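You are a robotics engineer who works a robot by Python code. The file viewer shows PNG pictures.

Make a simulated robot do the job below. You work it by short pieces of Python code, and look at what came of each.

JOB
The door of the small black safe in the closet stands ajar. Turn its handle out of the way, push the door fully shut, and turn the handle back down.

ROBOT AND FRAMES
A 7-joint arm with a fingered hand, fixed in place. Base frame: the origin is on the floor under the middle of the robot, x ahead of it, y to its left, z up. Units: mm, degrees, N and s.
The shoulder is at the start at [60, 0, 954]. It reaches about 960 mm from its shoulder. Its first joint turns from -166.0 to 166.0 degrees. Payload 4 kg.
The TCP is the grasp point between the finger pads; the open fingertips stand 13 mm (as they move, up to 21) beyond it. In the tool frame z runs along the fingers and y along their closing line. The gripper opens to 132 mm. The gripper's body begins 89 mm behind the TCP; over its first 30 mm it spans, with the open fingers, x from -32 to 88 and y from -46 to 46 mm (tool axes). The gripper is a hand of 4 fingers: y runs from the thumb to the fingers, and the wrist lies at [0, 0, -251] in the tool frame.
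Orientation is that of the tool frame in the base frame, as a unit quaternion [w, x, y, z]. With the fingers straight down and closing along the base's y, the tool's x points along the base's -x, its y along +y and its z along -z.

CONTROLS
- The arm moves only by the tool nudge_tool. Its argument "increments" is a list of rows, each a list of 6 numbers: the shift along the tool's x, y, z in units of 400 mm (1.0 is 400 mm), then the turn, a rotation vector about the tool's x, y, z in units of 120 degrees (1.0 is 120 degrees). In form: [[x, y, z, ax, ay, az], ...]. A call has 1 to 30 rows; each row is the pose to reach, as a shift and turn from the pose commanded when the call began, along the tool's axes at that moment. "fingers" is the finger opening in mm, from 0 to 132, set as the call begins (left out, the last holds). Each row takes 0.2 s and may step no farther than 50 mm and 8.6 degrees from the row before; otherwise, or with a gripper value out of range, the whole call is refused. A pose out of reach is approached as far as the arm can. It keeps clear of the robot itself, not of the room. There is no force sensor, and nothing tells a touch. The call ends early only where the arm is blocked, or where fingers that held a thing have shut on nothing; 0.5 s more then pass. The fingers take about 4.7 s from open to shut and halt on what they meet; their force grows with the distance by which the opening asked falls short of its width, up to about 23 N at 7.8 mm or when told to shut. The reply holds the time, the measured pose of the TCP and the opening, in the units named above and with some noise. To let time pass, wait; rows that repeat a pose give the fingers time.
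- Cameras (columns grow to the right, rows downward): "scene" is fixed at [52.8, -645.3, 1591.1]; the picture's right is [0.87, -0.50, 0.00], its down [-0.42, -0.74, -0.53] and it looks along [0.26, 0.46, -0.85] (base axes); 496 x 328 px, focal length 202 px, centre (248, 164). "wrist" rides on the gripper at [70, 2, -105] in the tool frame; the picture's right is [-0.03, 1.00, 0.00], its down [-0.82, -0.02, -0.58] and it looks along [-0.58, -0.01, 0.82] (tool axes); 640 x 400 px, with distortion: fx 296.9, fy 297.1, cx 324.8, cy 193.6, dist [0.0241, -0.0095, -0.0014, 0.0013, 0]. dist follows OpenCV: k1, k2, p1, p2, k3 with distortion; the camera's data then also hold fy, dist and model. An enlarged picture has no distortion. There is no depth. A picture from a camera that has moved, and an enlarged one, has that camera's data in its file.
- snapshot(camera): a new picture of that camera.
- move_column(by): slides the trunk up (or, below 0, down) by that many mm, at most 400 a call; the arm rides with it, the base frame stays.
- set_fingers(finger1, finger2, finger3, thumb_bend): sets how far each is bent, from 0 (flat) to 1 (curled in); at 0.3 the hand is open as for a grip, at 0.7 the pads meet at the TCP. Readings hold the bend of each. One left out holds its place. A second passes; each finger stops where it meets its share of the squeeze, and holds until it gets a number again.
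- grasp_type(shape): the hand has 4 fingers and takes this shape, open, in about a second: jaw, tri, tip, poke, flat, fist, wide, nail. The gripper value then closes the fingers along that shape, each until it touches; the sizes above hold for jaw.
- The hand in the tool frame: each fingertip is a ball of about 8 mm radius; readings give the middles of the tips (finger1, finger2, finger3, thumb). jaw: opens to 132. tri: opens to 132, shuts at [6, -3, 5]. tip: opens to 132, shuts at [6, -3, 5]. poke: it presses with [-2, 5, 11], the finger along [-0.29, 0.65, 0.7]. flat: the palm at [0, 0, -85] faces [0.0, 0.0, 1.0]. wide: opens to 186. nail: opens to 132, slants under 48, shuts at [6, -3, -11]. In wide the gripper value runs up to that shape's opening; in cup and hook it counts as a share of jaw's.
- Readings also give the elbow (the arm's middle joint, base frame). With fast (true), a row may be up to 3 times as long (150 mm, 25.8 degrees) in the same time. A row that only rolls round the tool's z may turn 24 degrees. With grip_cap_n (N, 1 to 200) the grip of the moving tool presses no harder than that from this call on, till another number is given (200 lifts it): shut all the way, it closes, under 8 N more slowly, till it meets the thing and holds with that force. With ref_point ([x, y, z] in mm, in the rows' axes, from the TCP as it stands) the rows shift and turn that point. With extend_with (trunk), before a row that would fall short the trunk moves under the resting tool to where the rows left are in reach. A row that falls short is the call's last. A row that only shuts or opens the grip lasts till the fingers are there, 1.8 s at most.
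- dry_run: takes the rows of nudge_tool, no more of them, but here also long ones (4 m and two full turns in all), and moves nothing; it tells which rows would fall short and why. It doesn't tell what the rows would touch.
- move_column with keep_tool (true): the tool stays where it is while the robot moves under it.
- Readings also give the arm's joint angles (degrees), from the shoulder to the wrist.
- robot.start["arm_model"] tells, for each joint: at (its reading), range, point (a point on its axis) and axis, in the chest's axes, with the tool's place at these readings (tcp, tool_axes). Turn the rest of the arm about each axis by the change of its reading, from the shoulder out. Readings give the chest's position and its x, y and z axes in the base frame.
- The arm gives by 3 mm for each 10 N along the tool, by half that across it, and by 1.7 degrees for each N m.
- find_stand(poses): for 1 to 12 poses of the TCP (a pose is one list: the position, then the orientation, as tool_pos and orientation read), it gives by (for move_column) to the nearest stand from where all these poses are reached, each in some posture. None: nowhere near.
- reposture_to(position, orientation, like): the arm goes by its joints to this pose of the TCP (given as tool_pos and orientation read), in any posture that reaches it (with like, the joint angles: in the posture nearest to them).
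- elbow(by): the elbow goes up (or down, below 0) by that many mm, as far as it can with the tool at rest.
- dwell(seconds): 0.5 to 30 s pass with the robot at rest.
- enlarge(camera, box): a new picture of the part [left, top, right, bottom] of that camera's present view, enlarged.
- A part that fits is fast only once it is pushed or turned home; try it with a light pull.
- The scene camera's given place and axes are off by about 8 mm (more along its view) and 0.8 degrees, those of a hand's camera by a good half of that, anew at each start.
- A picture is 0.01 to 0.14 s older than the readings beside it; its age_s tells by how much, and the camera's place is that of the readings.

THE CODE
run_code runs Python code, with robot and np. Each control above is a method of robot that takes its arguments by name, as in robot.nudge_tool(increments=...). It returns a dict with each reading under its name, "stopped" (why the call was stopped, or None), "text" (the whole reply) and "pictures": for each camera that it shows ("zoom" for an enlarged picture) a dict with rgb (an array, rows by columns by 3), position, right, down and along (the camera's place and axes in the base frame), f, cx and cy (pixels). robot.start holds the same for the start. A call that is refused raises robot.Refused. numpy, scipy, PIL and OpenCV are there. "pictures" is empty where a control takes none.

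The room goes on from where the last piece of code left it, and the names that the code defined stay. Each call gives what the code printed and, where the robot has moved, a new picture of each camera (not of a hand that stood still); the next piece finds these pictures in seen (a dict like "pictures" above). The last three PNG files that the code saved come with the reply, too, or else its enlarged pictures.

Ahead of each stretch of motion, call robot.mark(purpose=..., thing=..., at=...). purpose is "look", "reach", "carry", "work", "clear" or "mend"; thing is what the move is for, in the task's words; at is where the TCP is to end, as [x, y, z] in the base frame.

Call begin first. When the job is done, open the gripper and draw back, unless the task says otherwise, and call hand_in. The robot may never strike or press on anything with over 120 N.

Request:
begin()

```text
The code runs in /workdir/runs/start0.
clock: 0.0
tool_pos: [374.2, -250.6, 1223.6]
orientation: [-0.001, 0.0, 1.0, 0.0]
gripper_width: 132.0
shape: jaw
bend: [0.3, 0.3, 0.3, 0.3]
fingertips: [[18.3, 73.7, 4.7], [-17.7, 73.9, 4.8], [-18.2, -74.1, 5.1], [18.0, -73.8, 4.5]]
joint angles: [42.0, 12.5, 4.8, 53.6, -1.1, 113.9, -127.8]
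elbow: [149.1, -75.3, 1304.2]
trunk travel left (down, up): [-399.0, 191.0]
chest position: [1.3, 0.1, 954.4]
chest axes: [[1.0, 0.0001, -0.0001], [-0.0001, 1.0, 0.0], [0.0001, 0.0, 1.0]]
at 0 s; pictures: scene, wrist
```

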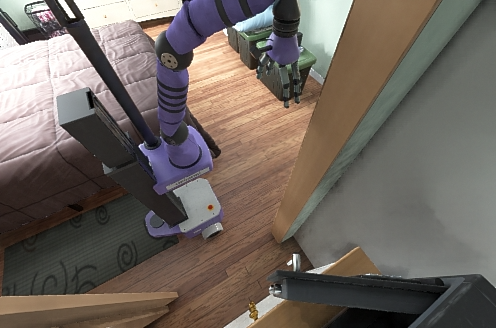

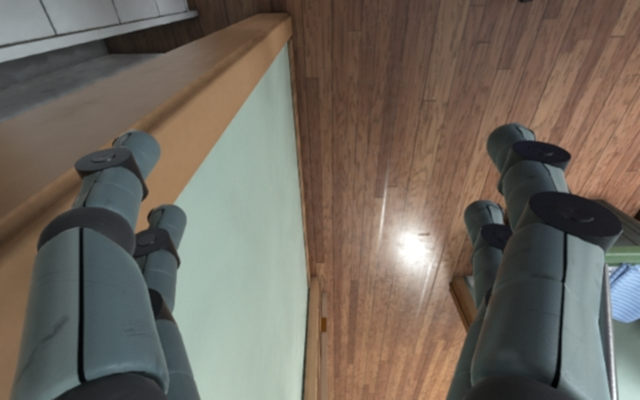

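```python
print({k:v for k,v in robot.start.items() if k not in('pictures',)})
from PIL import Image
for k,p in robot.start['pictures'].items():
    print(k,{a:b for a,b in p.items() if a!='rgb'})
r=robot.enlarge(camera='scene',box=[230,200,496,328])
r2=robot.enlarge(camera='scene',box=[250,240,350,320])
Image.fromarray(robot.start['pictures']['scene']['rgb']).resize((1488,984),Image.LANCZOS).save('s.png')
Image.fromarray(r['pictures']['zoom']['rgb']).save('a.png')
Image.fromarray(r2['pictures']['zoom']['rgb']).save('b.png')
print(r['text']);print(r2['text'])
```

```text
{'stopped': None, 'text': 'clock: 0.0\ntool_pos: [374.2, -250.6, 1223.6]\norientation: [-0.001, 0.0, 1.0, 0.0]\ngripper_width: 132.0\nshape: jaw\nbend: [0.3, 0.3, 0.3, 0.3]\nfingertips: [[18.3, 73.7, 4.7], [-17.7, 73.9, 4.8], [-18.2, -74.1, 5.1], [18.0, -73.8, 4.5]]\njoint angles: [42.0, 12.5, 4.8, 53.6, -1.1, 113.9, -127.8]\nelbow: [149.1, -75.3, 1304.2]\ntrunk travel left (down, up): [-399.0, 191.0]\nchest position: [1.3, 0.1, 954.4]\nchest axes: [[1.0, 0.0001, -0.0001], [-0.0001, 1.0, 0.0], [0.0001, 0.0, 1.0]]', 'clock': 0.0, 'tool_pos': [374.2, -250.6, 1223.6], 'orientation': [-0.001, 0.0, 1.0, 0.0], 'gripper_width': 132.0, 'shape': 'jaw', 'bend': [0.3, 0.3, 0.3, 0.3], 'fingertips': [[18.3, 73.7, 4.7], [-17.7, 73.9, 4.8], [-18.2, -74.1, 5.1], [18.0, -73.8, 4.5]], 'joint angles': [42.0, 12.5, 4.8, 53.6, -1.1, 113.9, -127.8], 'elbow': [149.1, -75.3, 1304.2], 'trunk travel left (down, up)': [-399.0, 191.0], 'chest position': [1.3, 0.1, 954.4], 'chest axes': [[1.0, 0.0001, -0.0001], [-0.0001, 1.0, 0.0], [0.0001, 0.0, 1.0]], 'arm_model': {'at': [42.03, 12.47, 4.83, 53.65, -1.14, 113.93, -127.77], 'range': [[-164.0, 164.0], [-84.0, 118.0], [-147.0, 147.0], [2.0, 147.0], [-164.0, 164.0], [-115.0, 115.0], [-172.0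, 172.0]], 'point': [[59.9, 0.0, -165.4], [59.9, 0.0, 0.2], [77.6, -16.0, 108.5], [148.3, -75.5, 353.0], [212.2, -126.0, 430.2], [374.5, -251.8, 521.3], [374.6, -251.8, 451.3]], 'axis': [[0.0001, 0.0, -1.0], [0.6695, 0.7428, 0.0001], [0.1603, -0.1446, 0.9764], [0.6061, 0.7952, 0.0183], [0.7225, -0.5599, 0.4056], [0.6126, 0.7904, 0.0001], [0.0001, 0.0001, -1.0]], 'slides': [False, False, False, False, False, False, False], 'tcp': [374.6, -251.8, 270.0], 'tool_axes': [[-1.0, 0.0001, -0.0001], [0.0001, 1.0, 0.0001], [0.0001, 0.0001, -1.0]]}}
scene {'position': array([  52.8, -645.3, 1591.1]), 'right': array([ 0.8669, -0.4985,  0.    ]), 'down': array([-0.4241, -0.7375, -0.5256]), 'along': array([ 0.262 ,  0.4556, -0.8507]), 'f': 201.9, 'cx': 248.0, 'cy': 164.0, 'age_s': 0.066}
wrist {'position': array([ 304.5, -251.1, 1328.3]), 'right': array([0.0251, 0.9997, 0.0017]), 'down': array([ 0.8157, -0.0215,  0.5781]), 'along': array([ 0.578 , -0.0132, -0.816 ]), 'f': 296.9, 'cx': 324.8, 'cy': 193.6, 'fy': 297.1, 'dist': array([ 0.0241, -0.0095, -0.0014,  0.0013,  0.    ]), 'model': 'radial', 'age_s': 0.037}
1.86 times; it has an f, cx and cy of its own
4.10 times; it has an f, cx and cy of its own
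at 0 s; pictures: s.png, a.png, b.png
```

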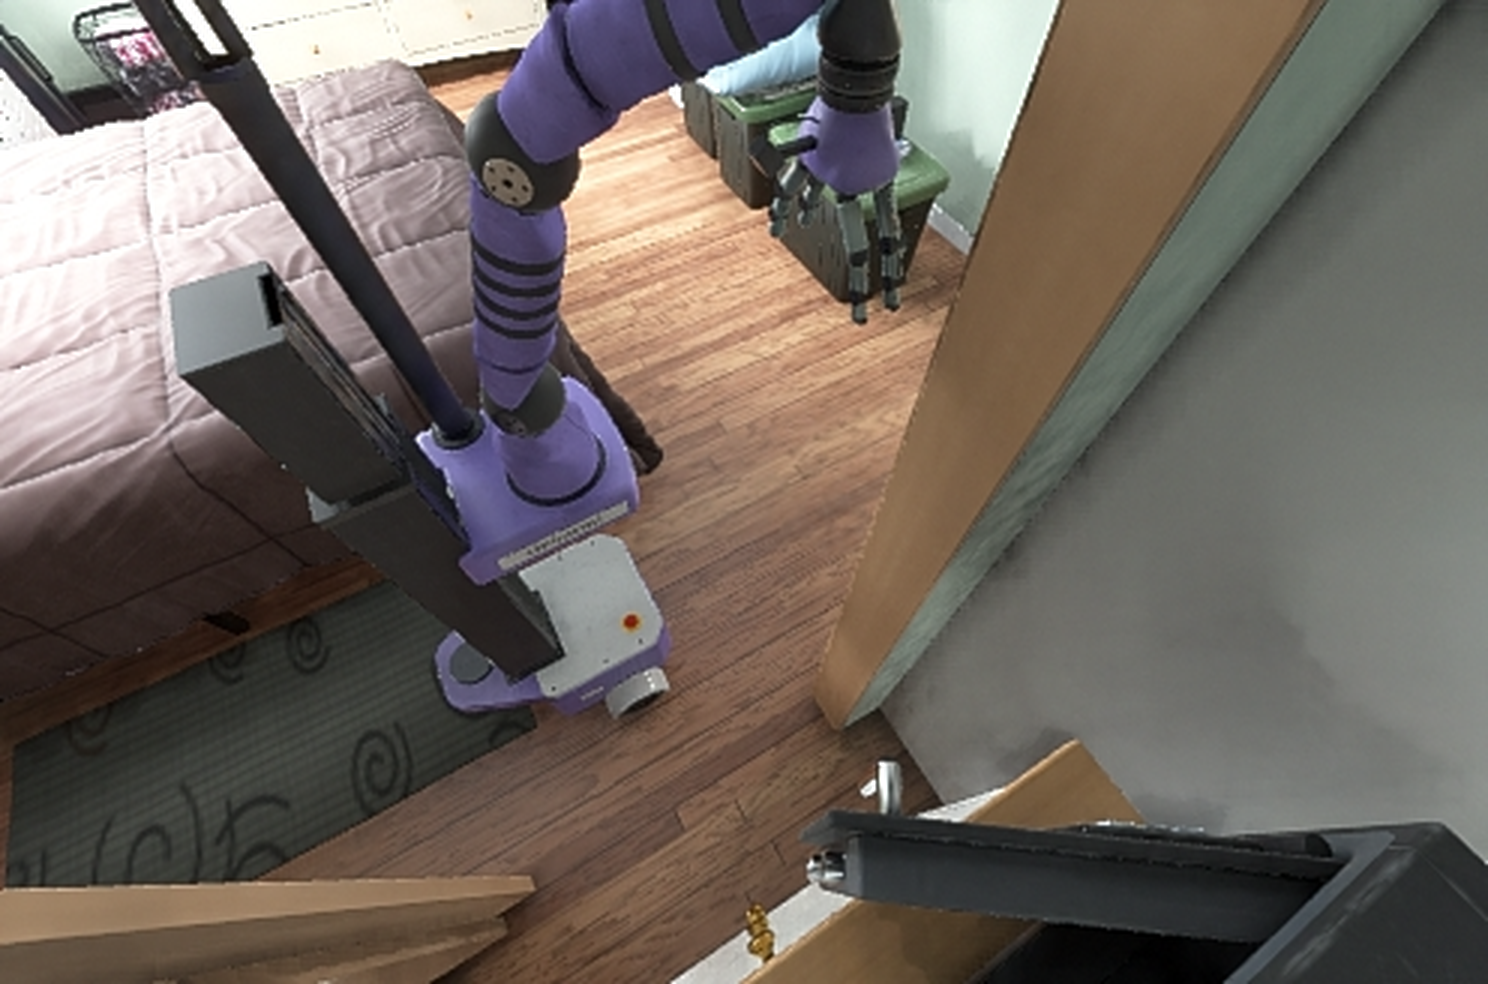

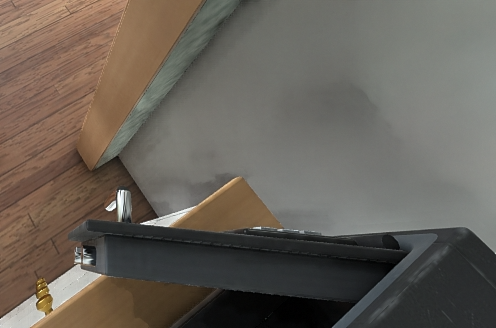

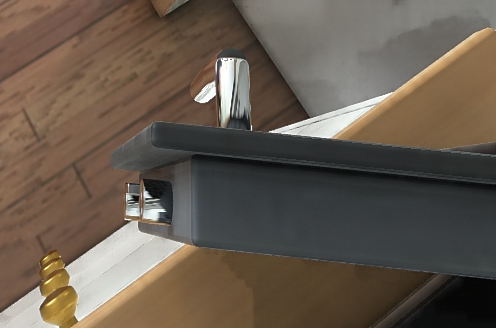

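```python
S=robot.start['pictures']['scene']
import cv2
def ray(p,u,v):
    if 'dist' in p and p.get('dist') is not None:
        K=np.array([[p['f'],0,p['cx']],[0,p.get('fy',p['f']),p['cy']],[0,0,1]])
        x,y=cv2.undistortPoints(np.array([[[u,v]]],float),K,np.array(p['dist'],float))[0,0]
    else:
        x,y=(u-p['cx'])/p['f'],(v-p['cy'])/p['f']
    d=np.array(p['along'])+x*np.array(p['right'])+y*np.array(p['down'])
    return np.array(p['position'],float),d/np.linalg.norm(d)
def atz(p,u,v,z):
    o,d=ray(p,u,v);return o+d*(z-o[2])/d[2]
np.set_printoptions(precision=1,suppress=True)
for n,(u,v) in dict(jambR1=(818,700),jambR2=(838,730),wallcorner=(882,708),jambL1=(531,877),jambL2=(536,890),jambL3=(505,930)).items():
    print(n,atz(S,u/3,v/3,0))
for n,(u,v) in dict(doorfree=(830,812),hinge=(1320,843),bodycorner=(1440,822),bodyfront=(1390,845),bodyf2=(1228,982),dresser_c=(1075,741),dr2=(750,982),hub=(888,765),hubbase=(888,812)).items():
    print(n,[atz(S,u/3,v/3,z) for z in (900,1100,1200,1300,1400)])
W=robot.start['pictures']['wrist']
for u,v in [(291,15),(291,38),(260,12),(195,12),(305,270)]:
    print(atz(W,u,v,0))
Z=[]
for i,b in enumerate([[262,245,322,305],[340,255,420,315],[410,260,496,328]]):
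    r=robot.enlarge(camera='scene',box=b); z=r['pictures']['zoom'];Z.append(z)
    Image.fromarray(z['rgb']).resize((z['rgb'].shape[1]*2,z['rgb'].shape[0]*2),Image.LANCZOS).save(f'z{i}.png');print(r['text'],z['f'],z['cx'],z['cy'])
```

```text
jambR1 [ 395.8 -427.1    0. ]
jambR2 [ 398.8 -512.2    0. ]
wallcorner [ 525.3 -524.2    0. ]
jambL1 [-366.8 -427.6    0. ]
jambL2 [-365.4 -456.2    0. ]
jambL3 [-447.2 -491.5    0. ]
doorfree [array([ 151.4, -648.2,  900. ]), array([ 122.9, -647.4, 1100. ]), array([ 108.6, -647. , 1200. ]), array([  94.3, -646.5, 1300. ]), array([  80.1, -646.1, 1400. ])]
hinge [array([ 555.7, -912. ,  900. ]), array([ 410.1, -834.8, 1100. ]), array([ 337.4, -796.2, 1200. ]), array([ 264.6, -757.6, 1300. ]), array([ 191.9, -719. , 1400. ])]
bodycorner [array([ 677.1, -960.8,  900. ]), array([ 496.4, -869.5, 1100. ]), array([ 406.1, -823.8, 1200. ]), array([ 315.7, -778.2, 1300. ]), array([ 225.4, -732.5, 1400. ])]
bodyfront [array([ 613.9, -947.5,  900. ]), array([ 451.5, -860. , 1100. ]), array([ 370.3, -816.3, 1200. ]), array([ 289.2, -772.6, 1300. ]), array([ 208. , -728.9, 1400. ])]
bodyf2 [array([ 384.1, -937.4,  900. ]), array([ 288.2, -852.9, 1100. ]), array([ 240.3, -810.6, 1200. ]), array([ 192.3, -768.4, 1300. ]), array([ 144.4, -726.1, 1400. ])]
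dresser_c [array([ 416.5, -723. ,  900. ]), array([ 311.2, -700.5, 1100. ]), array([ 258.6, -689.3, 1200. ]), array([ 206., -678., 1300.]), array([ 153.4, -666.8, 1400. ])]
dr2 [array([  13.5, -724.4,  900. ]), array([  24.9, -701.5, 1100. ]), array([  30.6, -690. , 1200. ]), array([  36.3, -678.6, 1300. ]), array([  41.9, -667.2, 1400. ])]
hub [array([ 228.8, -642.3,  900. ]), array([ 177.9, -643.2, 1100. ]), array([ 152.4, -643.6, 1200. ]), array([ 126.9, -644. , 1300. ]), array([ 101.5, -644.5, 1400. ])]
hubbase [array([ 202.3, -677.5,  900. ]), array([ 159. , -668.2, 1100. ]), array([ 137.4, -663.5, 1200. ]), array([ 115.8, -658.9, 1300. ]), array([  94.1, -654.2, 1400. ])]
[ 407.  -381.2    0. ]
[ 484.5 -388.4    0. ]
[ 394.6 -498.1    0. ]
[ 389.5 -744.7   -0. ]
[1868.6 -421.1    0. ]
5.47 times; it has an f, cx and cy of its own 1103.9 7.5 -442.8
5.47 times; it has an f, cx and cy of its own 1103.9 -473.6 -497.5
4.82 times; it has an f, cx and cy of its own 974.1 -700.2 -463.1
at 0 s; pictures: z0.png, z1.png, z2.png
```

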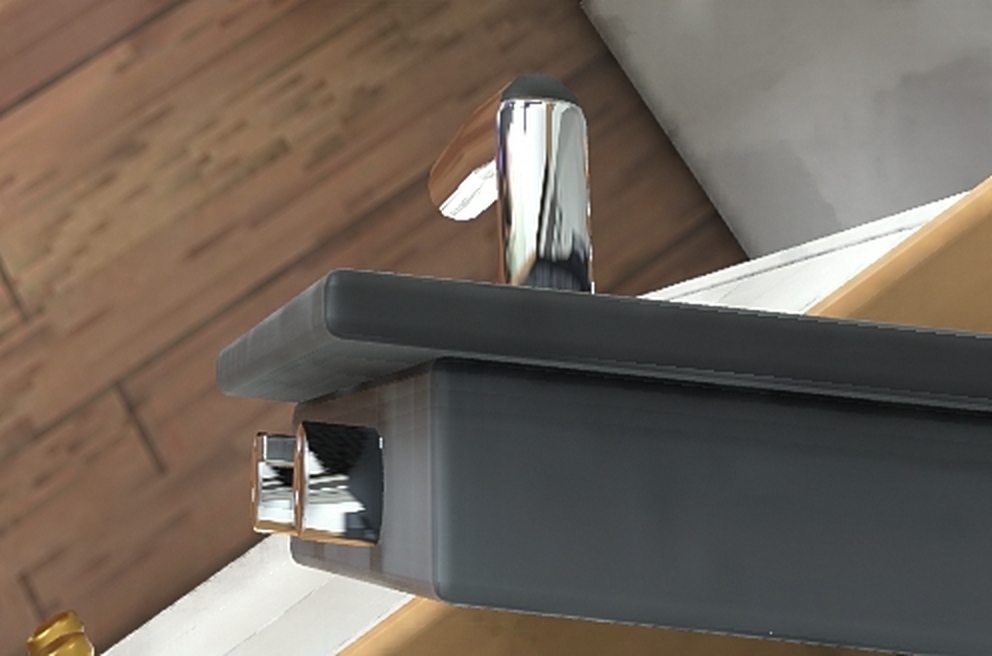

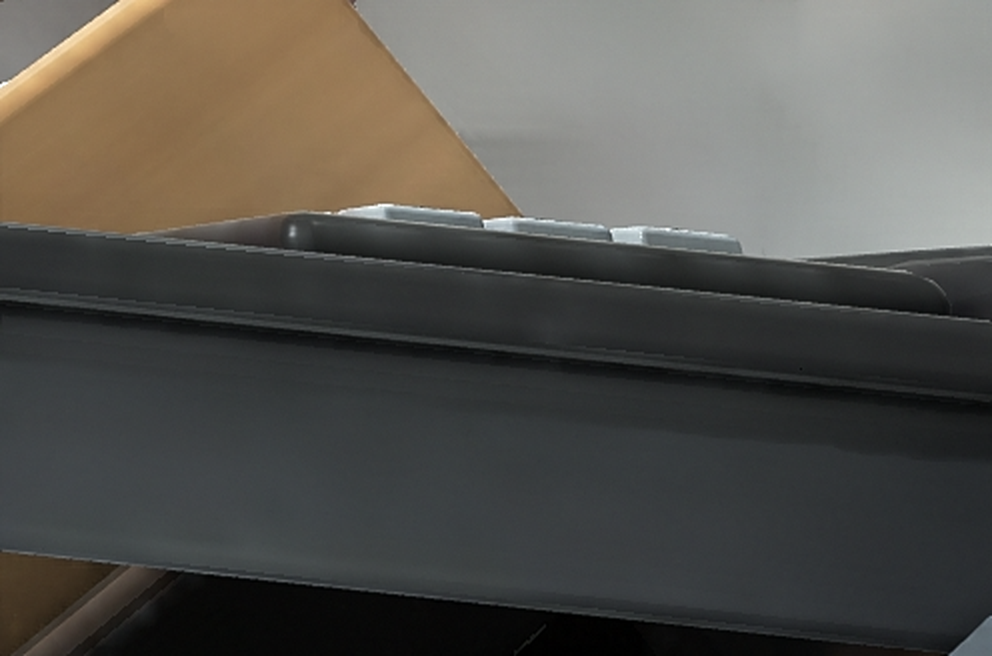

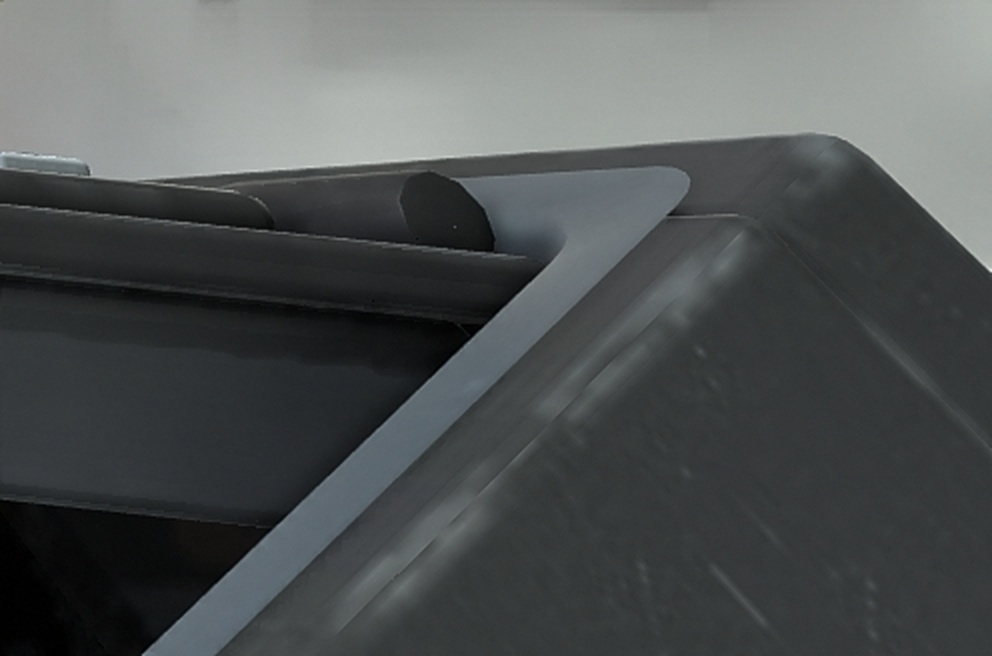

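```python
from scipy.spatial.transform import Rotation as Rot, Slerp
AM=robot.start['arm_model']
def q2R(q): return Rot.from_quat([q[1],q[2],q[3],q[0]]).as_matrix()
def R2q(R):
    q=Rot.from_matrix(R).as_quat();return [q[3],q[0],q[1],q[2]]
def fk(q,chest=(1.3,0.1,954.4)):
    R=np.eye(3);t=np.zeros(3);pts=[];axs=[]
    for i in range(7):
        p=R@np.array(AM['point'][i])+t;a=R@np.array(AM['axis'][i]);a/=np.linalg.norm(a)
        pts.append(p+chest);axs.append(a)
        Ri=Rot.from_rotvec(a*np.radians(q[i]-AM['at'][i])).as_matrix()
        R=Ri@R;t=Ri@(t-p)+p
    return R@np.array(AM['tcp'])+t+chest,R@np.array(AM['tool_axes']).T,np.array(pts),np.array(axs)
def ik(q,p,R,chest=(1.3,0.1,954.4)):
    q=np.array(q,float)
    for it in range(60):
        P,Rr,pts,axs=fk(q,chest)
        e=np.r_[(p-P)/300,Rot.from_matrix(R@Rr.T).as_rotvec()]
        if np.linalg.norm(e)<1e-4:break
        J=np.array([np.r_[np.cross(a,P-x)/300,a] for a,x in zip(axs,pts)]).T
        q+=np.degrees(J.T@np.linalg.solve(J@J.T+1e-4*np.eye(6),e))
    return q
def toolR(yaw,pitch=0,roll=0):
    # yaw: deg from -y toward -x ; pitch: down positive; x up
    a=np.radians(yaw);b=np.radians(pitch)
    z=np.array([-np.sin(a)*np.cos(b),-np.cos(a)*np.cos(b),-np.sin(b)])
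    y=np.cross(z,[0,0,1]);y/=np.linalg.norm(y);x=np.cross(y,z)
    return np.c_[x,y,z]@Rot.from_euler('z',roll,degrees=True).as_matrix()
def rows_for(poses,p0,R0):
    return [list(np.r_[R0.T@(p-p0)/400,np.degrees(Rot.from_matrix(R0.T@R).as_rotvec())/120]) for p,R in poses]
p0=np.array(robot.start['tool_pos']);R0=q2R(robot.start['orientation'])
def wristpath(p0,R0,p1,R1,n):
    sl=Slerp([0,1],Rot.from_matrix([R0,R1]));w0=p0-251*R0[:,2];w1=p1-251*R1[:,2];out=[]
    for i in range(1,n+1):
        t=i/n;s=0.5*t+0.5*(3*t*t-2*t**3);R=sl(s).as_matrix();out.append((w0+(w1-w0)*s+251*R[:,2],R))
    return out
for roll in (0,180):
    path=wristpath(p0,R0,np.array([205,-490,1110.]),toolR(14,0,roll),24)
    print(np.degrees(Rot.from_matrix(R0.T@path[-1][1]).magnitude()))
    q=AM['at']
    for i,(p,R) in enumerate(path):
        q=ik(q,p,R)
        if i%3==2:print(p,q,fk(q)[2][3],p+82*R[:,1],p-82*R[:,1])
    print(robot.dry_run(increments=rows_for(path,p0,R0))['text'])
```

```text
112.19729850065873
[ 338.4 -273.  1195.5] [  42.9    7.8    4.2   65.9   -9.   107.7 -136.3] [ 127.1  -57.4 1315.6] [ 331.  -191.6 1188.8] [ 345.9 -354.4 1202.1]
[ 292.3 -307.7 1163.9] [  43.7    3.7    3.4   78.9  -19.8   98.9 -145.2] [ 106.7  -40.5 1321. ] [ 273.4 -229.2 1149.5] [ 311.2 -386.2 1178.3]
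[ 246.4 -351.2 1137.9] [  44.6    0.4    2.5   91.8  -33.    87.9 -151.7] [  90.9  -26.9 1323.9] [ 213.1 -279.1 1117.3] [ 279.7 -423.2 1158.4]
[ 210.7 -396.9 1122. ] [  45.5   -1.5    1.7  103.6  -48.5   76.4 -153.6] [  81.5  -19.1 1325. ] [ 162.2 -334.9 1099.2] [ 259.2 -459.  1144.9]
[ 191.2 -437.2 1115.4] [  46.6   -1.8    0.9  113.8  -66.9   67.  -150. ] [  79.5  -18.5 1325.1] [ 129.3 -387.4 1094.8] [ 253.  -487.  1135.9]
[ 187.7 -466.4 1113.5] [  47.6   -0.5    0.2  122.   -87.1   62.3 -142.1] [  84.1  -24.9 1324.5] [ 116.2 -429.  1099.1] [ 259.3 -503.7 1127.9]
[ 195.  -483.  1112.1] [  48.4    1.7   -0.7  128.1 -105.3   62.7 -133.7] [  92.8  -36.3 1322.9] [ 117.8 -456.1 1105.5] [ 272.1 -509.9 1118.8]
[ 205. -490. 1110.] [  49.     4.    -1.3  131.8 -117.7   65.6 -128.1] [ 101.7  -47.9 1320.7] [ 125.4 -470.2 1110. ] [ 284.6 -509.8 1110. ]
every row is in reach
fingertips at the last pose, as now bent (base frame): [[133.0, -478.0, 1127.0], [133.0, -478.0, 1091.0], [276.0, -514.0, 1092.0], [276.0, -514.0, 1128.0]]
128.44177575119983
[ 386.1 -280.6 1195.7] [  42.4    7.8    3.6   65.9   -3.    98.2 -122.8] [ 127.3  -57.1 1315.6] [ 396.  -199.7 1186.6] [ 376.2 -361.5 1204.7]
[ 395.7 -325.7 1165.2] [  42.6    3.6    2.1   79.    -7.1   78.3 -113.9] [ 106.9  -40.1 1321. ] [ 420.5 -250.1 1145.4] [ 370.9 -401.3 1185.1]
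[ 394.2 -379.2 1141.6] [ 42.9   0.4   0.8  91.8 -16.1  56.8 -98.6] [  90.8  -26.8 1323.9] [ 436.6 -315.2 1113.1] [ 351.7 -443.3 1170.2]
[ 375.  -430.8 1128.6] [ 44.1  -1.5   0.3 103.6 -36.7  38.6 -70.3] [  81.3  -19.2 1325. ] [ 434.5 -384.3 1096.7] [ 315.4 -477.3 1160.5]
[ 337.9 -469.6 1123.6] [ 46.9  -1.8   1.2 113.8 -74.6  32.6 -23.3] [  79.5  -18.4 1325.1] [ 410.3 -443.9 1095.1] [ 265.4 -495.4 1152.1]
[ 289.7 -490.2 1120.8] [  48.3   -0.6    0.9  122.  -103.8   41.9   16.6] [  84.1  -24.8 1324.5] [ 369.1 -484.4 1101. ] [ 210.4 -496.  1140.7]
[ 241.7 -494.4 1116.2] [  49.1    1.7    0.1  128.1 -114.9   55.3   39.1] [  92.7  -36.3 1322.9] [ 322.6 -504.3 1107.1] [ 160.8 -484.5 1125.3]
[ 205. -490. 1110.] [  49.7    4.    -0.6  131.8 -117.7   65.6   51.9] [ 101.5  -48.1 1320.7] [ 284.6 -509.8 1110. ] [ 125.4 -470.2 1110. ]
every row is in reach
fingertips at the last pose, as now bent (base frame): [[276.0, -514.0, 1092.0], [276.0, -514.0, 1128.0], [133.0, -478.0, 1127.0], [133.0, -478.0, 1091.0]]
at 0 s; pictures: scene, wrist
```

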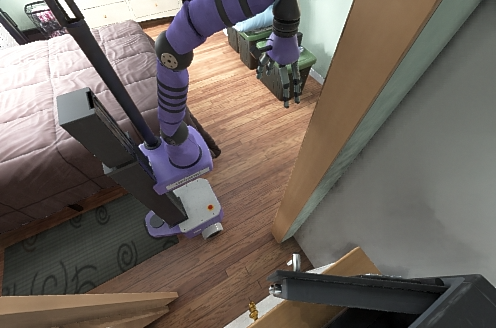

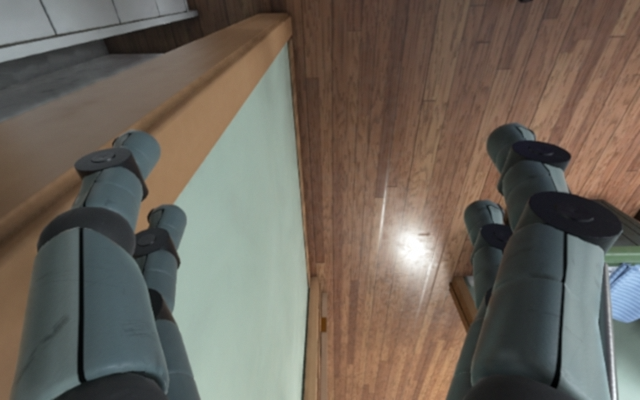

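```python
cmd_p=np.array([374.8,-251.2,1224.0]);cmd_R=q2R([0,0,1,0])
cmd_p=p0.copy()
def check(path,p,R):
    m=0;a=0
    for P,Q in path:
        m=max(m,np.linalg.norm(P-p));a=max(a,np.degrees(Rot.from_matrix(R.T@Q).magnitude()));p,R=P,Q
    return m,a
def go(path,**kw):
    global cmd_p,cmd_R,last
    last=robot.nudge_tool(increments=rows_for(path,cmd_p,cmd_R),**kw)
    cmd_p,cmd_R=path[-1][0].copy(),path[-1][1].copy()
    print(last['text']);print('stopped',last['stopped'])
    print('err',np.array(last['tool_pos'])-cmd_p,np.degrees(Rot.from_matrix(cmd_R.T@q2R(last['orientation'])).as_rotvec()))
    return last
path=wristpath(cmd_p,cmd_R,np.array([218,-490,1110.]),toolR(18),18)
print(check(path,cmd_p,cmd_R))
robot.mark(purpose='reach',thing="safe's handle",at=[218,-490,1110])
r=go(path,fingers=95)
```

```text
(np.float64(29.73844846056483), np.float64(7.634699576402518))
clock: 4.1
tool_pos: [219.3, -490.2, 1109.2]
orientation: [0.572, 0.415, -0.572, 0.417]
gripper_width: 92.2
shape: jaw
bend: [0.41, 0.41, 0.41, 0.43]
fingertips: [[17.4, 54.1, 7.0], [-17.3, 55.2, 5.9], [-18.3, -54.8, 6.6], [18.0, -55.3, 4.6]]
joint angles: [44.6, 7.3, -2.3, 127.6, -111.2, 69.8, -131.1]
elbow: [119.7, -61.9, 1314.5]
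joints allow a turn about the tool's z of: [300.0, -40.0]
trunk travel left (down, up): [-399.0, 191.0]
chest position: [1.2, 0.2, 954.4]
chest axes: [[1.0, 0.0001, 0.0001], [-0.0001, 1.0, -0.0001], [-0.0001, 0.0001, 1.0]]
stopped None
err [ 1.3 -0.2 -0.8] [0.1 0.1 0.1]
at 4 s; pictures: scene, wrist
```

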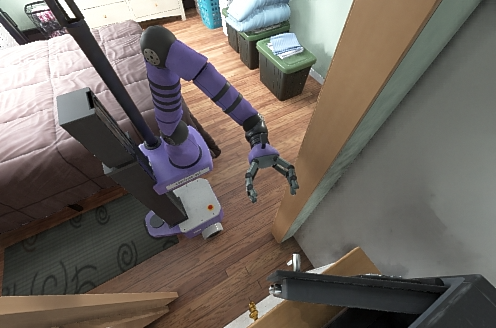

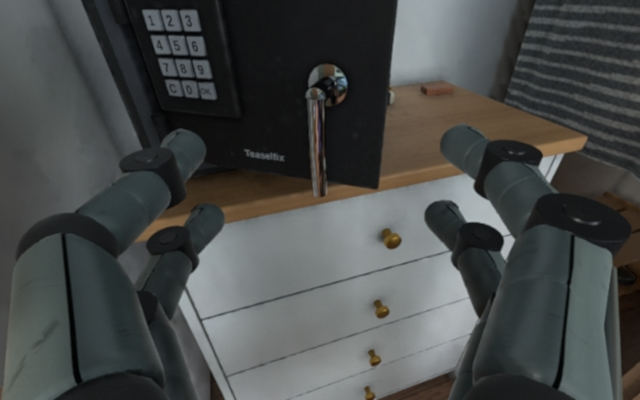

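```python
W1=seen['wrist'];S1=seen['scene']
print({a:b for a,b in W1.items() if a!='rgb'})
def zoom(cam,box,name,s=2):
    r=robot.enlarge(camera=cam,box=box); z=r['pictures']['zoom']
    Image.fromarray(z['rgb']).resize((z['rgb'].shape[1]*s,z['rgb'].shape[0]*s),Image.LANCZOS).save(name);print(r['text'],z['f'],z['cx'],z['cy'],z['rgb'].shape)
    return z
def bright(z,name,g=0.6,s=2):
    im=(255*(z['rgb']/255.)**g).astype(np.uint8)
    Image.fromarray(im).resize((im.shape[1]*s,im.shape[0]*s),Image.LANCZOS).save(name)
WZ0=zoom('wrist',[230,50,450,210],'w0.png')
WZ1=zoom('wrist',[70,0,420,220],'w1.png');bright(WZ1,'w1.png')
SZ3=zoom('scene',[230,140,320,210],'s3.png')
```

```text
{'position': array([ 249.2, -390.3, 1178.2]), 'right': array([-1. ,  0.3, -0. ]), 'down': array([ 0.2,  0.5, -0.8]), 'along': array([-0.2, -0.8, -0.6]), 'f': 296.9, 'cx': 324.8, 'cy': 193.6, 'fy': 297.1, 'dist': array([ 0., -0., -0.,  0.,  0.]), 'model': 'radial', 'age_s': 0.029}
2.50 times; it has an f, cx and cy of its own 741.4 282.7 355.7 (397, 640, 3)
1.82 times; it has an f, cx and cy of its own 541.2 463.6 348.5 (397, 640, 3)
4.69 times; it has an f, cx and cy of its own 946.2 121.5 112.5 (328, 496, 3)
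at 4 s; pictures: w0.png, w1.png, s3.png
```

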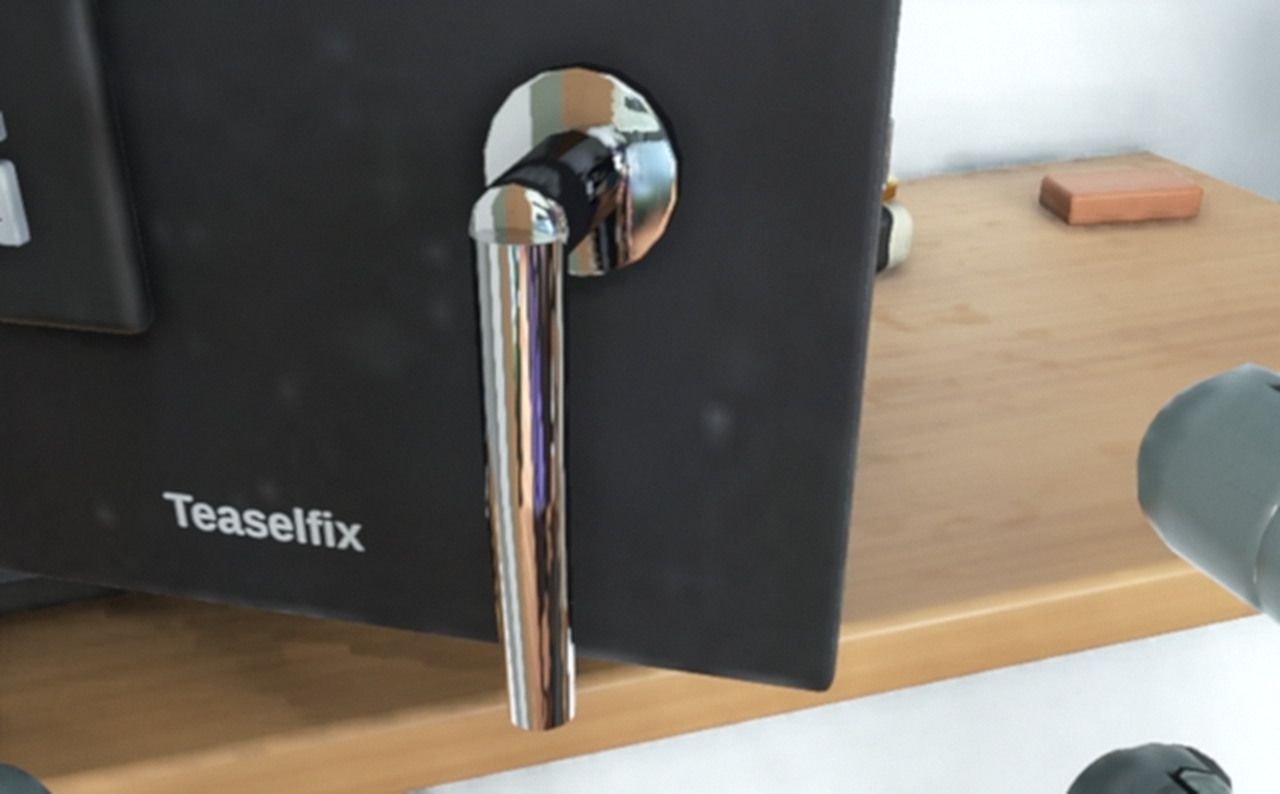

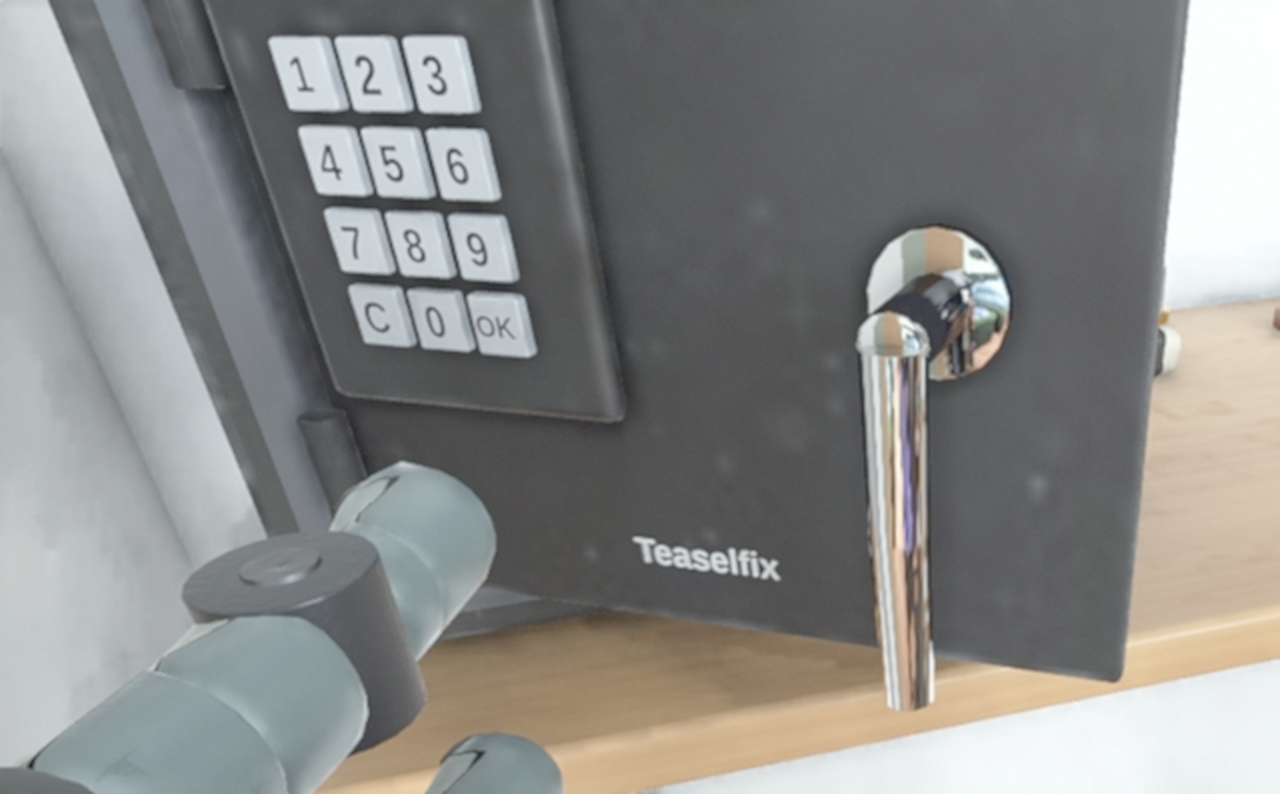

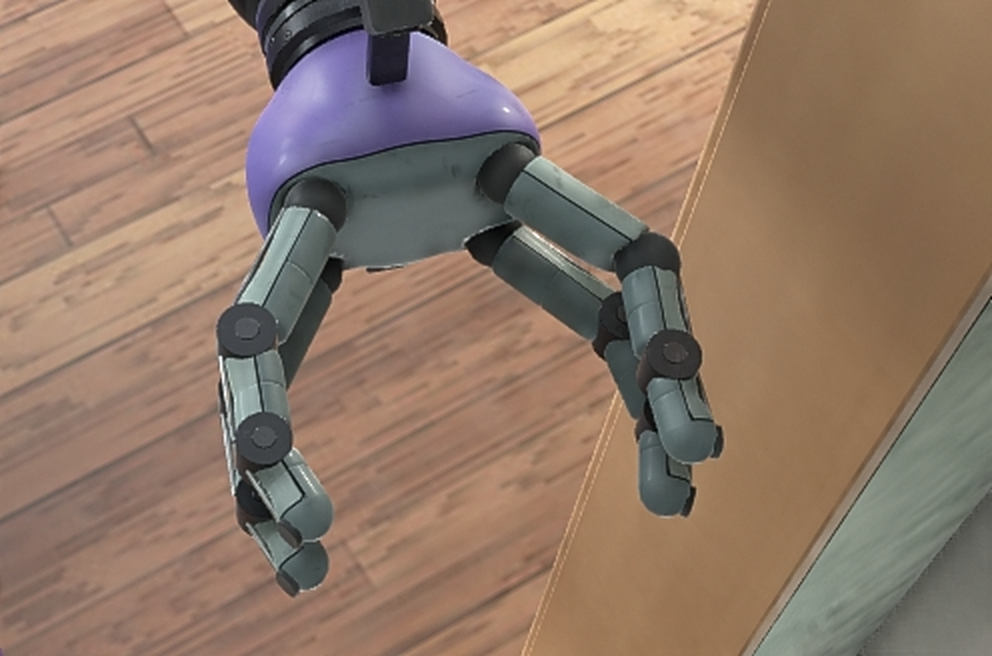

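```python
def tri(*rays):
    A=np.zeros((3,3));b=np.zeros(3)
    for o,d in rays:
        M=np.eye(3)-np.outer(d,d);A+=M;b+=M@o
    X=np.linalg.solve(A,b)
    return X,np.array([np.linalg.norm(np.cross(X-o,d)) for o,d in rays])
def r2(z,u,v): return ray(z,u/2,v/2)
def proj(p,X):
    d=np.array(X)-p['position'];zz=d@p['along']
    return np.array([p['cx']+p['f']*(d@p['right'])/zz,p['cy']+p['f']*(d@p['down'])/zz])
Rm=q2R(last['orientation']);Pm=np.array(last['tool_pos'])
tips1=[Pm+Rm@np.array(t) for t in last['fingertips']]
for t in tips1: print('tip',t,2*proj(SZ3,t))
print('hubtop',tri(r2(Z[0],543,100),r2(WZ0,517,184)))
print('levertip',tri(r2(Z[0],462,186),r2(WZ0,543,712)))
print('door bottom corner',tri(r2(Z[0],219,352),r2(WZ0,832,690)))
print('keypad bottom right',tri(r2(Z[1],130,236),r2(WZ1,618,420)))
print('knob',tri(ray(S,762/3,945/3),ray(W1,393,241)))
print('key3 top right',tri(r2(Z[1],385,205),r2(WZ1,466,36)))
print('key1 top left',tri(r2(Z[1],738,237),r2(WZ1,269,38)))
print('upper hinge bottom',tri(r2(Z[2],250,212),r2(WZ1,200,87)))
for z in (900,910,920,930):
    print(z,'door bottom',atz(WZ1,1120/2,683/2,z),atz(WZ1,490/2,586/2,z),'dresser edge',atz(WZ1,1270/2,610/2,z),atz(WZ1,560/2,742/2,z),'safe base',atz(WZ1,450/2,638/2,z),atz(WZ1,605/2,611/2,z))
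```

```text
tip [ 165.6 -480.2 1126.5] [301.7 507.1]
tip [ 165.  -478.8 1091.8] [294.  553.8]
tip [ 269.4 -513.4 1091. ] [668.9 482.2]
tip [ 270.5 -511.6 1127.3] [693.6 420. ]
hubtop (array([ 178.3, -642.2, 1105.4]), array([0.2, 0.2]))
levertip (array([ 177.5, -646.7,  991.1]), array([1., 1.]))
door bottom corner (array([ 107.3, -646.6,  980.5]), array([1.4, 1.4]))
keypad bottom right (array([ 251.8, -735.8, 1059.1]), array([9., 9.]))
knob (array([  32.7, -713.5,  811.9]), array([2.1, 2.1]))
key3 top right (array([ 262.8, -738.6, 1159.9]), array([0.4, 0.4]))
key1 top left (array([ 313.2, -772.3, 1159.3]), array([1., 1.]))
upper hinge bottom (array([ 340.3, -797.8, 1147.2]), array([0.3, 0.3]))
900 door bottom [  49.2 -749.   900. ] [ 322.2 -946.1  900. ] dresser edge [ -48.6 -781.4  900. ] [ 292.4 -790.3  900. ] safe base [ 340.7 -897.3  900. ] [ 265.7 -897.2  900. ]
910 door bottom [  56.4 -736.1  910. ] [ 319.6 -926.1  910. ] dresser edge [ -37.9 -767.3  910. ] [ 290.8 -775.9  910. ] safe base [ 337.4 -879.1  910. ] [ 265.1 -879.   910. ]
920 door bottom [  63.6 -723.2  920. ] [ 316.9 -906.1  920. ] dresser edge [ -27.2 -753.2  920. ] [ 289.3 -761.6  920. ] safe base [ 334.1 -860.9  920. ] [ 264.5 -860.8  920. ]
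930 door bottom [  70.8 -710.3  930. ] [ 314.3 -886.2  930. ] dresser edge [ -16.5 -739.2  930. ] [ 287.7 -747.2  930. ] safe base [ 330.8 -842.6  930. ] [ 263.9 -842.6  930. ]
at 4 s; pictures: none, as the robot has not moved
```

```python
z=980.5
a=atz(WZ1,1115/2,682/2,z);b=atz(WZ1,490/2,586/2,z);print(a,b,np.degrees(np.arctan2(-(b-a)[1],(b-a)[0])))
# door top in scene
for z in (1215,1220,1225,1230):
    a=atz(Z[0],332/2,270/2,z);b=atz(Z[2],545/2,260/2,z);print(z,a,b,np.degrees(np.arctan2(-(b-a)[1],(b-a)[0])))
for z in (1185,1190,1195,1200):print('hinge top',atz(Z[2],447/2,215/2,z))
for z in (1230,1240,1250):
    a=atz(Z[2],560/2,250/2,z);b=atz(Z[2],143/2,654/2,z);print('frame',a,b,np.degrees(np.arctan2((a-b)[1],(a-b)[0])))
    a=atz(Z[2],680/2,202/2,z);b=atz(Z[2],215/2,654/2,z);print('frame top',a,b,np.degrees(np.arctan2((a-b)[1],(a-b)[0])))
for z in (950,955,960,965):
    print(z,'dresser edge',atz(WZ1,1270/2,610/2,z),atz(WZ1,560/2,742/2,z),atz(S,1075/3,741/3,z),'safe base',atz(WZ1,450/2,638/2,z),atz(WZ1,605/2,611/2,z))
th=np.radians(34.5);n=np.array([np.sin(th),np.cos(th),0]);u=np.array([np.cos(th),-np.sin(th),0]);C=np.array([107.3,-646.6,980.5])
def onplane(r,P,n): o,d=r;return o+d*((P-o)@n)/(d@n)
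def dc(X): return np.array([(X-C)@u,(X-C)@n,X[2]])
for nm,X in dict(hub=[178.3,-642.2,1105.4],tip=[177.5,-646.7,991.1],hinge=[340.3,-797.8,1147],k3=[262.8,-738.6,1159.9],k1=[313.2,-772.3,1159.3]).items():print(nm,dc(np.array(X)))
for uv in [(580,66),(585,276),(483,165),(678,175)]:print('rose',dc(onplane(r2(WZ0,*uv),C+4*n,n)))
for uv in [(517,184),(470,228),(568,228),(520,245)]:print('hub',dc(onplane(r2(WZ0,*uv),C+43*n,n)))
for uv in [(474,250),(564,250),(511,715),(575,715)]:print('lever',dc(onplane(r2(WZ0,*uv),C+41*n,n)))
for uv in [(498,110),(587,110),(500,284),(594,292),(543,73),(543,100)]:print('stem',dc(atz(Z[0],uv[0]/2,uv[1]/2,1097)))
# jamb: vertical edges by bearings
def bearing(p,uv):
    o,d=ray(p,*uv);return o[:2],d[:2]/np.linalg.norm(d[:2])
def cross2(a,b):
    t=np.linalg.solve(np.c_[a[1],-b[1]],b[0]-a[0]);return a[0]+t[0]*a[1]
for uv in [(1056/3,2/3),(870/3,520/3),(1325/3,2/3),(1000/3,495/3)]:
    o,d=bearing(S,uv);print('scene',np.degrees(np.arctan2(d[1],d[0])),o+d*(395-o[0])/d[0])
for uv in [(0,230),(0,120),(185,190)]:
    o,d=bearing(W,uv);print('wrist',np.degrees(np.arctan2(d[1],d[0])),o+d*(395-o[0])/d[0])
print(cross2(bearing(S,(1056/3,2/3)),bearing(W,(0,230))),cross2(bearing(S,(1325/3,2/3)),bearing(W,(0,120))))
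```

```text
[ 108.3 -646.2  980.5] [ 301.1 -785.3  980.5] 35.80738324442061
1215 [ 107.8 -646.  1215. ] [ 332.1 -803.1 1215. ] 35.00763681935694
1220 [ 107. -646. 1220.] [ 328.4 -801.  1220. ] 35.007636819356954
1225 [ 106.3 -645.9 1225. ] [ 324.7 -798.9 1225. ] 35.00763681935694
1230 [ 105.6 -645.9 1230. ] [ 321.  -796.8 1230. ] 35.00763681935694
hinge top [ 345.7 -802.7 1185. ]
hinge top [ 342.1 -800.8 1190. ]
hinge top [ 338.5 -798.8 1195. ]
hinge top [ 334.9 -796.9 1200. ]
frame [ 324.3 -797.2 1230. ] [ 223.8 -797.3 1230. ] 0.06313476421424179
frame top [ 347.3 -802.8 1230. ] [ 232.9 -802.5 1230. ] -0.1507380425895771
frame [ 316.8 -793.  1240. ] [ 219.1 -793.1 1240. ] 0.06313476421422493
frame top [ 339.2 -798.4 1240. ] [ 227.9 -798.1 1240. ] -0.1507380425896032
frame [ 309.3 -788.8 1250. ] [ 214.3 -788.9 1250. ] 0.06313476421420705
frame top [ 331.  -794.1 1250. ] [ 222.9 -793.8 1250. ] -0.15073804258951032
950 dresser edge [   5.  -711.1  950. ] [ 284.6 -718.4  950. ] [ 390.2 -717.4  950. ] safe base [ 324.2 -806.2  950. ] [ 262.7 -806.1  950. ]
955 dresser edge [  10.3 -704.   955. ] [ 283.8 -711.2  955. ] [ 387.6 -716.9  955. ] safe base [ 322.6 -797.1  955. ] [ 262.4 -797.   955. ]
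960 dresser edge [  15.7 -697.   960. ] [ 283.1 -704.   960. ] [ 384.9 -716.3  960. ] safe base [ 320.9 -788.   960. ] [ 262.1 -787.9  960. ]
965 dresser edge [  21. -690.  965.] [ 282.3 -696.9  965. ] [ 382.3 -715.7  965. ] safe base [ 319.3 -778.8  965. ] [ 261.8 -778.8  965. ]
hub [  56.    43.8 1105.4]
tip [ 57.9  39.7 991.1]
hinge [ 277.7    7.4 1147. ]
k3 [ 180.3   12.3 1159.9]
k1 [ 240.9   13.  1159.3]
rose [  56.1    4.  1116.4]
rose [  55.9    4.  1076.1]
rose [  76.7    4.  1097.1]
rose [  36.8    4.  1097.3]
hub [  56.5   43.  1105.2]
hub [  65.6   43.  1097.1]
hub [  47.4   43.  1098.2]
hub [  56.4   43.  1094.7]
lever [  65.9   41.  1092.5]
lever [  48.9   41.  1093.6]
lever [ 63.9  41.  989.9]
lever [ 49.1  41.  992.5]
stem [  48.2   42.4 1097. ]
stem [  66.5   43.9 1097. ]
stem [  47.5   10.6 1097. ]
stem [  66.    10.7 1097. ]
stem [  57.8   50.3 1097. ]
stem [  57.6   45.1 1097. ]
scene 37.10339645801609 [ 395.  -386.5]
scene 36.93570721398252 [ 395. -388.]
scene 21.780682577371554 [ 395.  -508.6]
scene 21.06717972615691 [ 395.  -513.5]
wrist -59.339002543435114 [ 395.  -403.8]
wrist -72.05007718414439 [ 395.  -530.5]
wrist -40.90461877141414 [ 395.  -329.5]
[ 387.9 -391.8] [ 388.7 -511.1]
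at 4 s; pictures: none, as the robot has not moved
```

```python
TH0=35.2
H=np.array([340.5,-798.,0]);HUB=np.array([177.5,-645.,1097.])
def nu(th):
    t=np.radians(th);return np.array([np.sin(t),np.cos(t),0]),np.array([np.cos(t),-np.sin(t),0])
n,u=nu(TH0)
Rg=toolR(27,17);Pg=HUB+[0,0,-60]+4*Rg[:,2]
def state(phi,dth):
    # phi: lever turn, clockwise seen from the front; dth: door closed by so many degrees
    A=Rot.from_rotvec(-n*np.radians(phi)).as_matrix();B=Rot.from_euler('z',dth,degrees=True).as_matrix()
    P=HUB+A@(Pg-HUB);return H+B@(P-H),B@A@Rg
q=last['joint angles'];poses=[]
for ph,d in [(0,0),(30,0),(60,0),(90,0),(90,18),(90,35.2),(45,35.2),(0,35.2)]:
    P,R=state(ph,d);q=ik(q,P,R);poses.append((P,R));print(ph,d,P,'wrist',P-251*R[:,2],'elbow',fk(q)[2][3],q)
print(robot.dry_run(increments=rows_for(poses,cmd_p,cmd_R))['text'])
def bez(p0,R0,pc,p1,R1,N,rfrac=1.0):
    sl=Slerp([0,1],Rot.from_matrix([R0,R1]));out=[]
    for i in range(1,N+1):
        t=i/N;s=0.4*t+0.6*(3*t*t-2*t**3)
        out.append(((1-s)**2*p0+2*s*(1-s)*pc+s*s*p1,sl(min(1,s/rfrac)).as_matrix()))
    return out
path=bez(cmd_p,cmd_R,Pg-90*Rg[:,2],Pg-40*Rg[:,2],Rg,6)
print(check(path,cmd_p,cmd_R),[p for p,R in path])
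```

```text
0 0 [ 175.8 -648.4 1035.8] wrist [ 284.7 -434.5 1109.2] elbow [ 168.9 -166.4 1268.7] [  55.2   26.6  -10.    99.   -93.6   47.6 -147.7]
30 0 [ 200.7 -666.  1044.3] wrist [ 283.4 -433.6 1090.7] elbow [ 174.2 -171.4 1264.1] [  54.6   27.9  -10.9  100.6 -108.8   45.9 -106.4]
60 0 [ 218.8 -678.8 1066.9] wrist [ 289.9 -438.1 1073.9] elbow [ 179.5 -182.3 1255.8] [  55.4   30.1   -9.4  100.  -120.9   52.   -69. ]
90 0 [ 225.3 -683.4 1097.5] wrist [ 302.3 -446.9 1063.3] elbow [ 183.4 -195.4 1245.9] [  56.9   32.6   -6.4   97.4 -125.8   61.9  -38.7]
90 18 [ 195.5 -724.6 1097.5] wrist [ 195.7 -475.9 1063.3] elbow [ 137.3 -208.4 1252.5] [  68.7   30.9   -7.4  100.5 -159.8   50.1  -13.9]
90 35.2 [ 180.3 -770.7 1097.5] wrist [ 106.9 -533.1 1063.3] elbow [  87.2 -246.5 1231.2] [  83.6   36.1   -2.1   90.8 -197.    46.4   12.5]
45 35.2 [ 162.8 -770.7 1054.1] wrist [  86.7 -533.1 1081.8] elbow [ 104.3 -238.7 1235.9] [  77.6   35.1  -14.1   90.1 -212.2   34.6  -11.4]
0 35.2 [ 119.7 -770.7 1035.8] wrist [  85.4 -533.1 1109.2] elbow [ 133.4 -229.7 1237.4] [  68.3   35.3  -28.4   88.2 -222.3   21.4  -37. ]
every row is in reach
fingertips at the last pose, as now bent (base frame): [[67.0, -791.0, 1051.0], [66.0, -780.0, 1017.0], [175.0, -765.0, 1017.0], [176.0, -774.0, 1051.0]]
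(np.float64(31.90963393350574), np.float64(4.057534962696755)) [array([ 217.1, -507.7, 1099.8]), array([ 214.6, -534. , 1085.1]), array([ 210.2, -561.9, 1070.5]), array([ 204.1, -586.4, 1058.7]), array([ 197.7, -604.4, 1051.2]), array([ 193.1, -614.3, 1047.5])]
at 4 s; pictures: scene, wrist
```

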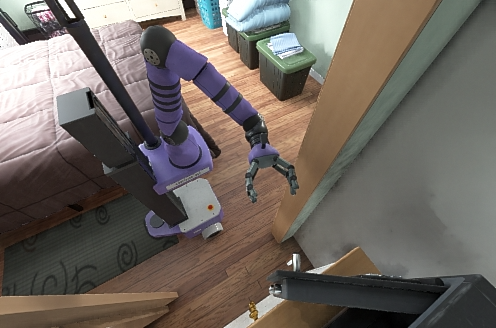

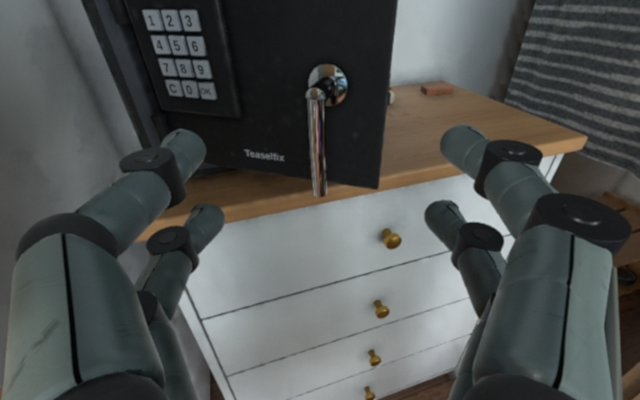

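```python
def swivel(q,ch):
    _,_,pts,_=fk(q,ch);s,e,w=pts[1],pts[3],pts[5]
    a=(w-s)/np.linalg.norm(w-s);up=np.array([0,0,1.])-a[2]*a;up/=np.linalg.norm(up);lf=np.cross(up,a)
    return np.degrees(np.arctan2((e-s)@lf,(e-s)@up))
def iks(q,p,R,sw,ch):
    q=np.array(q,float)
    for it in range(200):
        P,Rr,pts,axs=fk(q,ch);s0=swivel(q,ch)
        e=np.r_[(p-P)/300,Rot.from_matrix(R@Rr.T).as_rotvec(),np.radians(sw-s0)]
        if np.linalg.norm(e)<1e-3:break
        J=np.array([np.r_[np.cross(a,P-x)/300,a] for a,x in zip(axs,pts)]).T
        g=[(swivel(q+np.eye(7)[i]*.1,ch)-s0)/.1 if i<4 else 0 for i in range(7)]
        J=np.r_[J,[g]];d=np.degrees(J.T@np.linalg.solve(J@J.T+1e-4*np.eye(7),e));q+=d*min(1,10/np.abs(d).max())
    return q
print(swivel(last['joint angles'],(1.3,0.1,954.4)))
for dz in (0,150):
  ch=(1.3,0.1,954.4+dz)
  for sw in (-20,0,20,35,50):
    q=last['joint angles'];o=[]
    for ph,d in [(0,0),(45,0),(90,0),(90,18),(90,35.2),(60,35.2),(30,35.2),(0,35.2)]:
        P,R=state(ph,d);q=iks(q,P,R,sw,ch);o.append('%4d/%3d/%4d'%tuple(q[4:]))
    print(dz,sw,' | '.join(o),fk(q,ch)[2][3])
```

```text
0.3105248283695406
0 -20 -106/ 66/-151 | -124/ 65/ -98 | -135/ 75/ -51 | -160/ 56/ -36 | -195/ 41/  -9 | -199/ 30/ -34 | -191/ 20/ -69 | -157/ 14/-130 [  -1.9 -237.  1233.5]
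0 0  -96/ 51/-148 | -117/ 51/ -89 | -127/ 64/ -40 | -159/ 51/ -17 | -196/ 46/  11 | -206/ 36/  -9 | -211/ 25/ -33 | -201/ 14/ -70 [  71.7 -230.  1246. ]
0 20  -84/ 35/-148 | -112/ 37/ -79 | -120/ 50/ -30 | -161/ 45/   2 | -196/ 50/  30 | -208/ 43/  10 | -218/ 34/  -9 | -224/ 23/ -32 [ 145.5 -230.3 1233.5]
0 35  -70/ 23/-153 | -110/ 25/ -71 | -116/ 40/ -22 | -164/ 42/  19 | -194/ 53/  44 | -207/ 49/  24 | -219/ 41/   4 | -228/ 31/ -15 [ 195.8 -235.3 1208.5]
0 50  -41/ 13/-174 | -113/ 14/ -58 | -114/ 29/ -13 | -169/ 39/  37 | -192/ 56/  57 | -205/ 54/  36 | -218/ 48/  16 | -228/ 39/  -3 [ 237.7 -244.  1172. ]
150 -20 -118/ 71/-131 | -134/ 74/ -81 | -142/ 86/ -37 | -169/ 72/ -27 | -198/ 58/ -11 | -200/ 47/ -38 | -194/ 37/ -70 | -178/ 31/-112 [  -3.9 -293.7 1322.4]
150 0 -110/ 56/-123 | -127/ 62/ -69 | -132/ 75/ -25 | -163/ 68/ -10 | -193/ 62/   5 | -199/ 53/ -19 | -199/ 42/ -47 | -189/ 32/ -83 [  74.4 -290.  1336.2]
150 20 -103/ 40/-117 | -123/ 48/ -58 | -123/ 63/ -15 | -158/ 63/   6 | -187/ 65/  22 | -196/ 57/  -1 | -201/ 47/ -27 | -198/ 36/ -57 [ 152.7 -286.6 1322.4]
150 35  -99/ 28/-112 | -121/ 38/ -48 | -118/ 52/  -7 | -156/ 58/  18 | -183/ 66/  34 | -193/ 60/  11 | -200/ 51/ -13 | -202/ 40/ -39 [ 205.7 -284.4 1294.8]
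150 50  -94/ 15/-108 | -123/ 27/ -36 | -114/ 42/   0 | -155/ 53/  32 | -178/ 66/  47 | -189/ 63/  23 | -198/ 55/   0 | -204/ 45/ -24 [ 249.7 -282.8 1254.4]
at 4 s; pictures: none, as the robot has not moved
```

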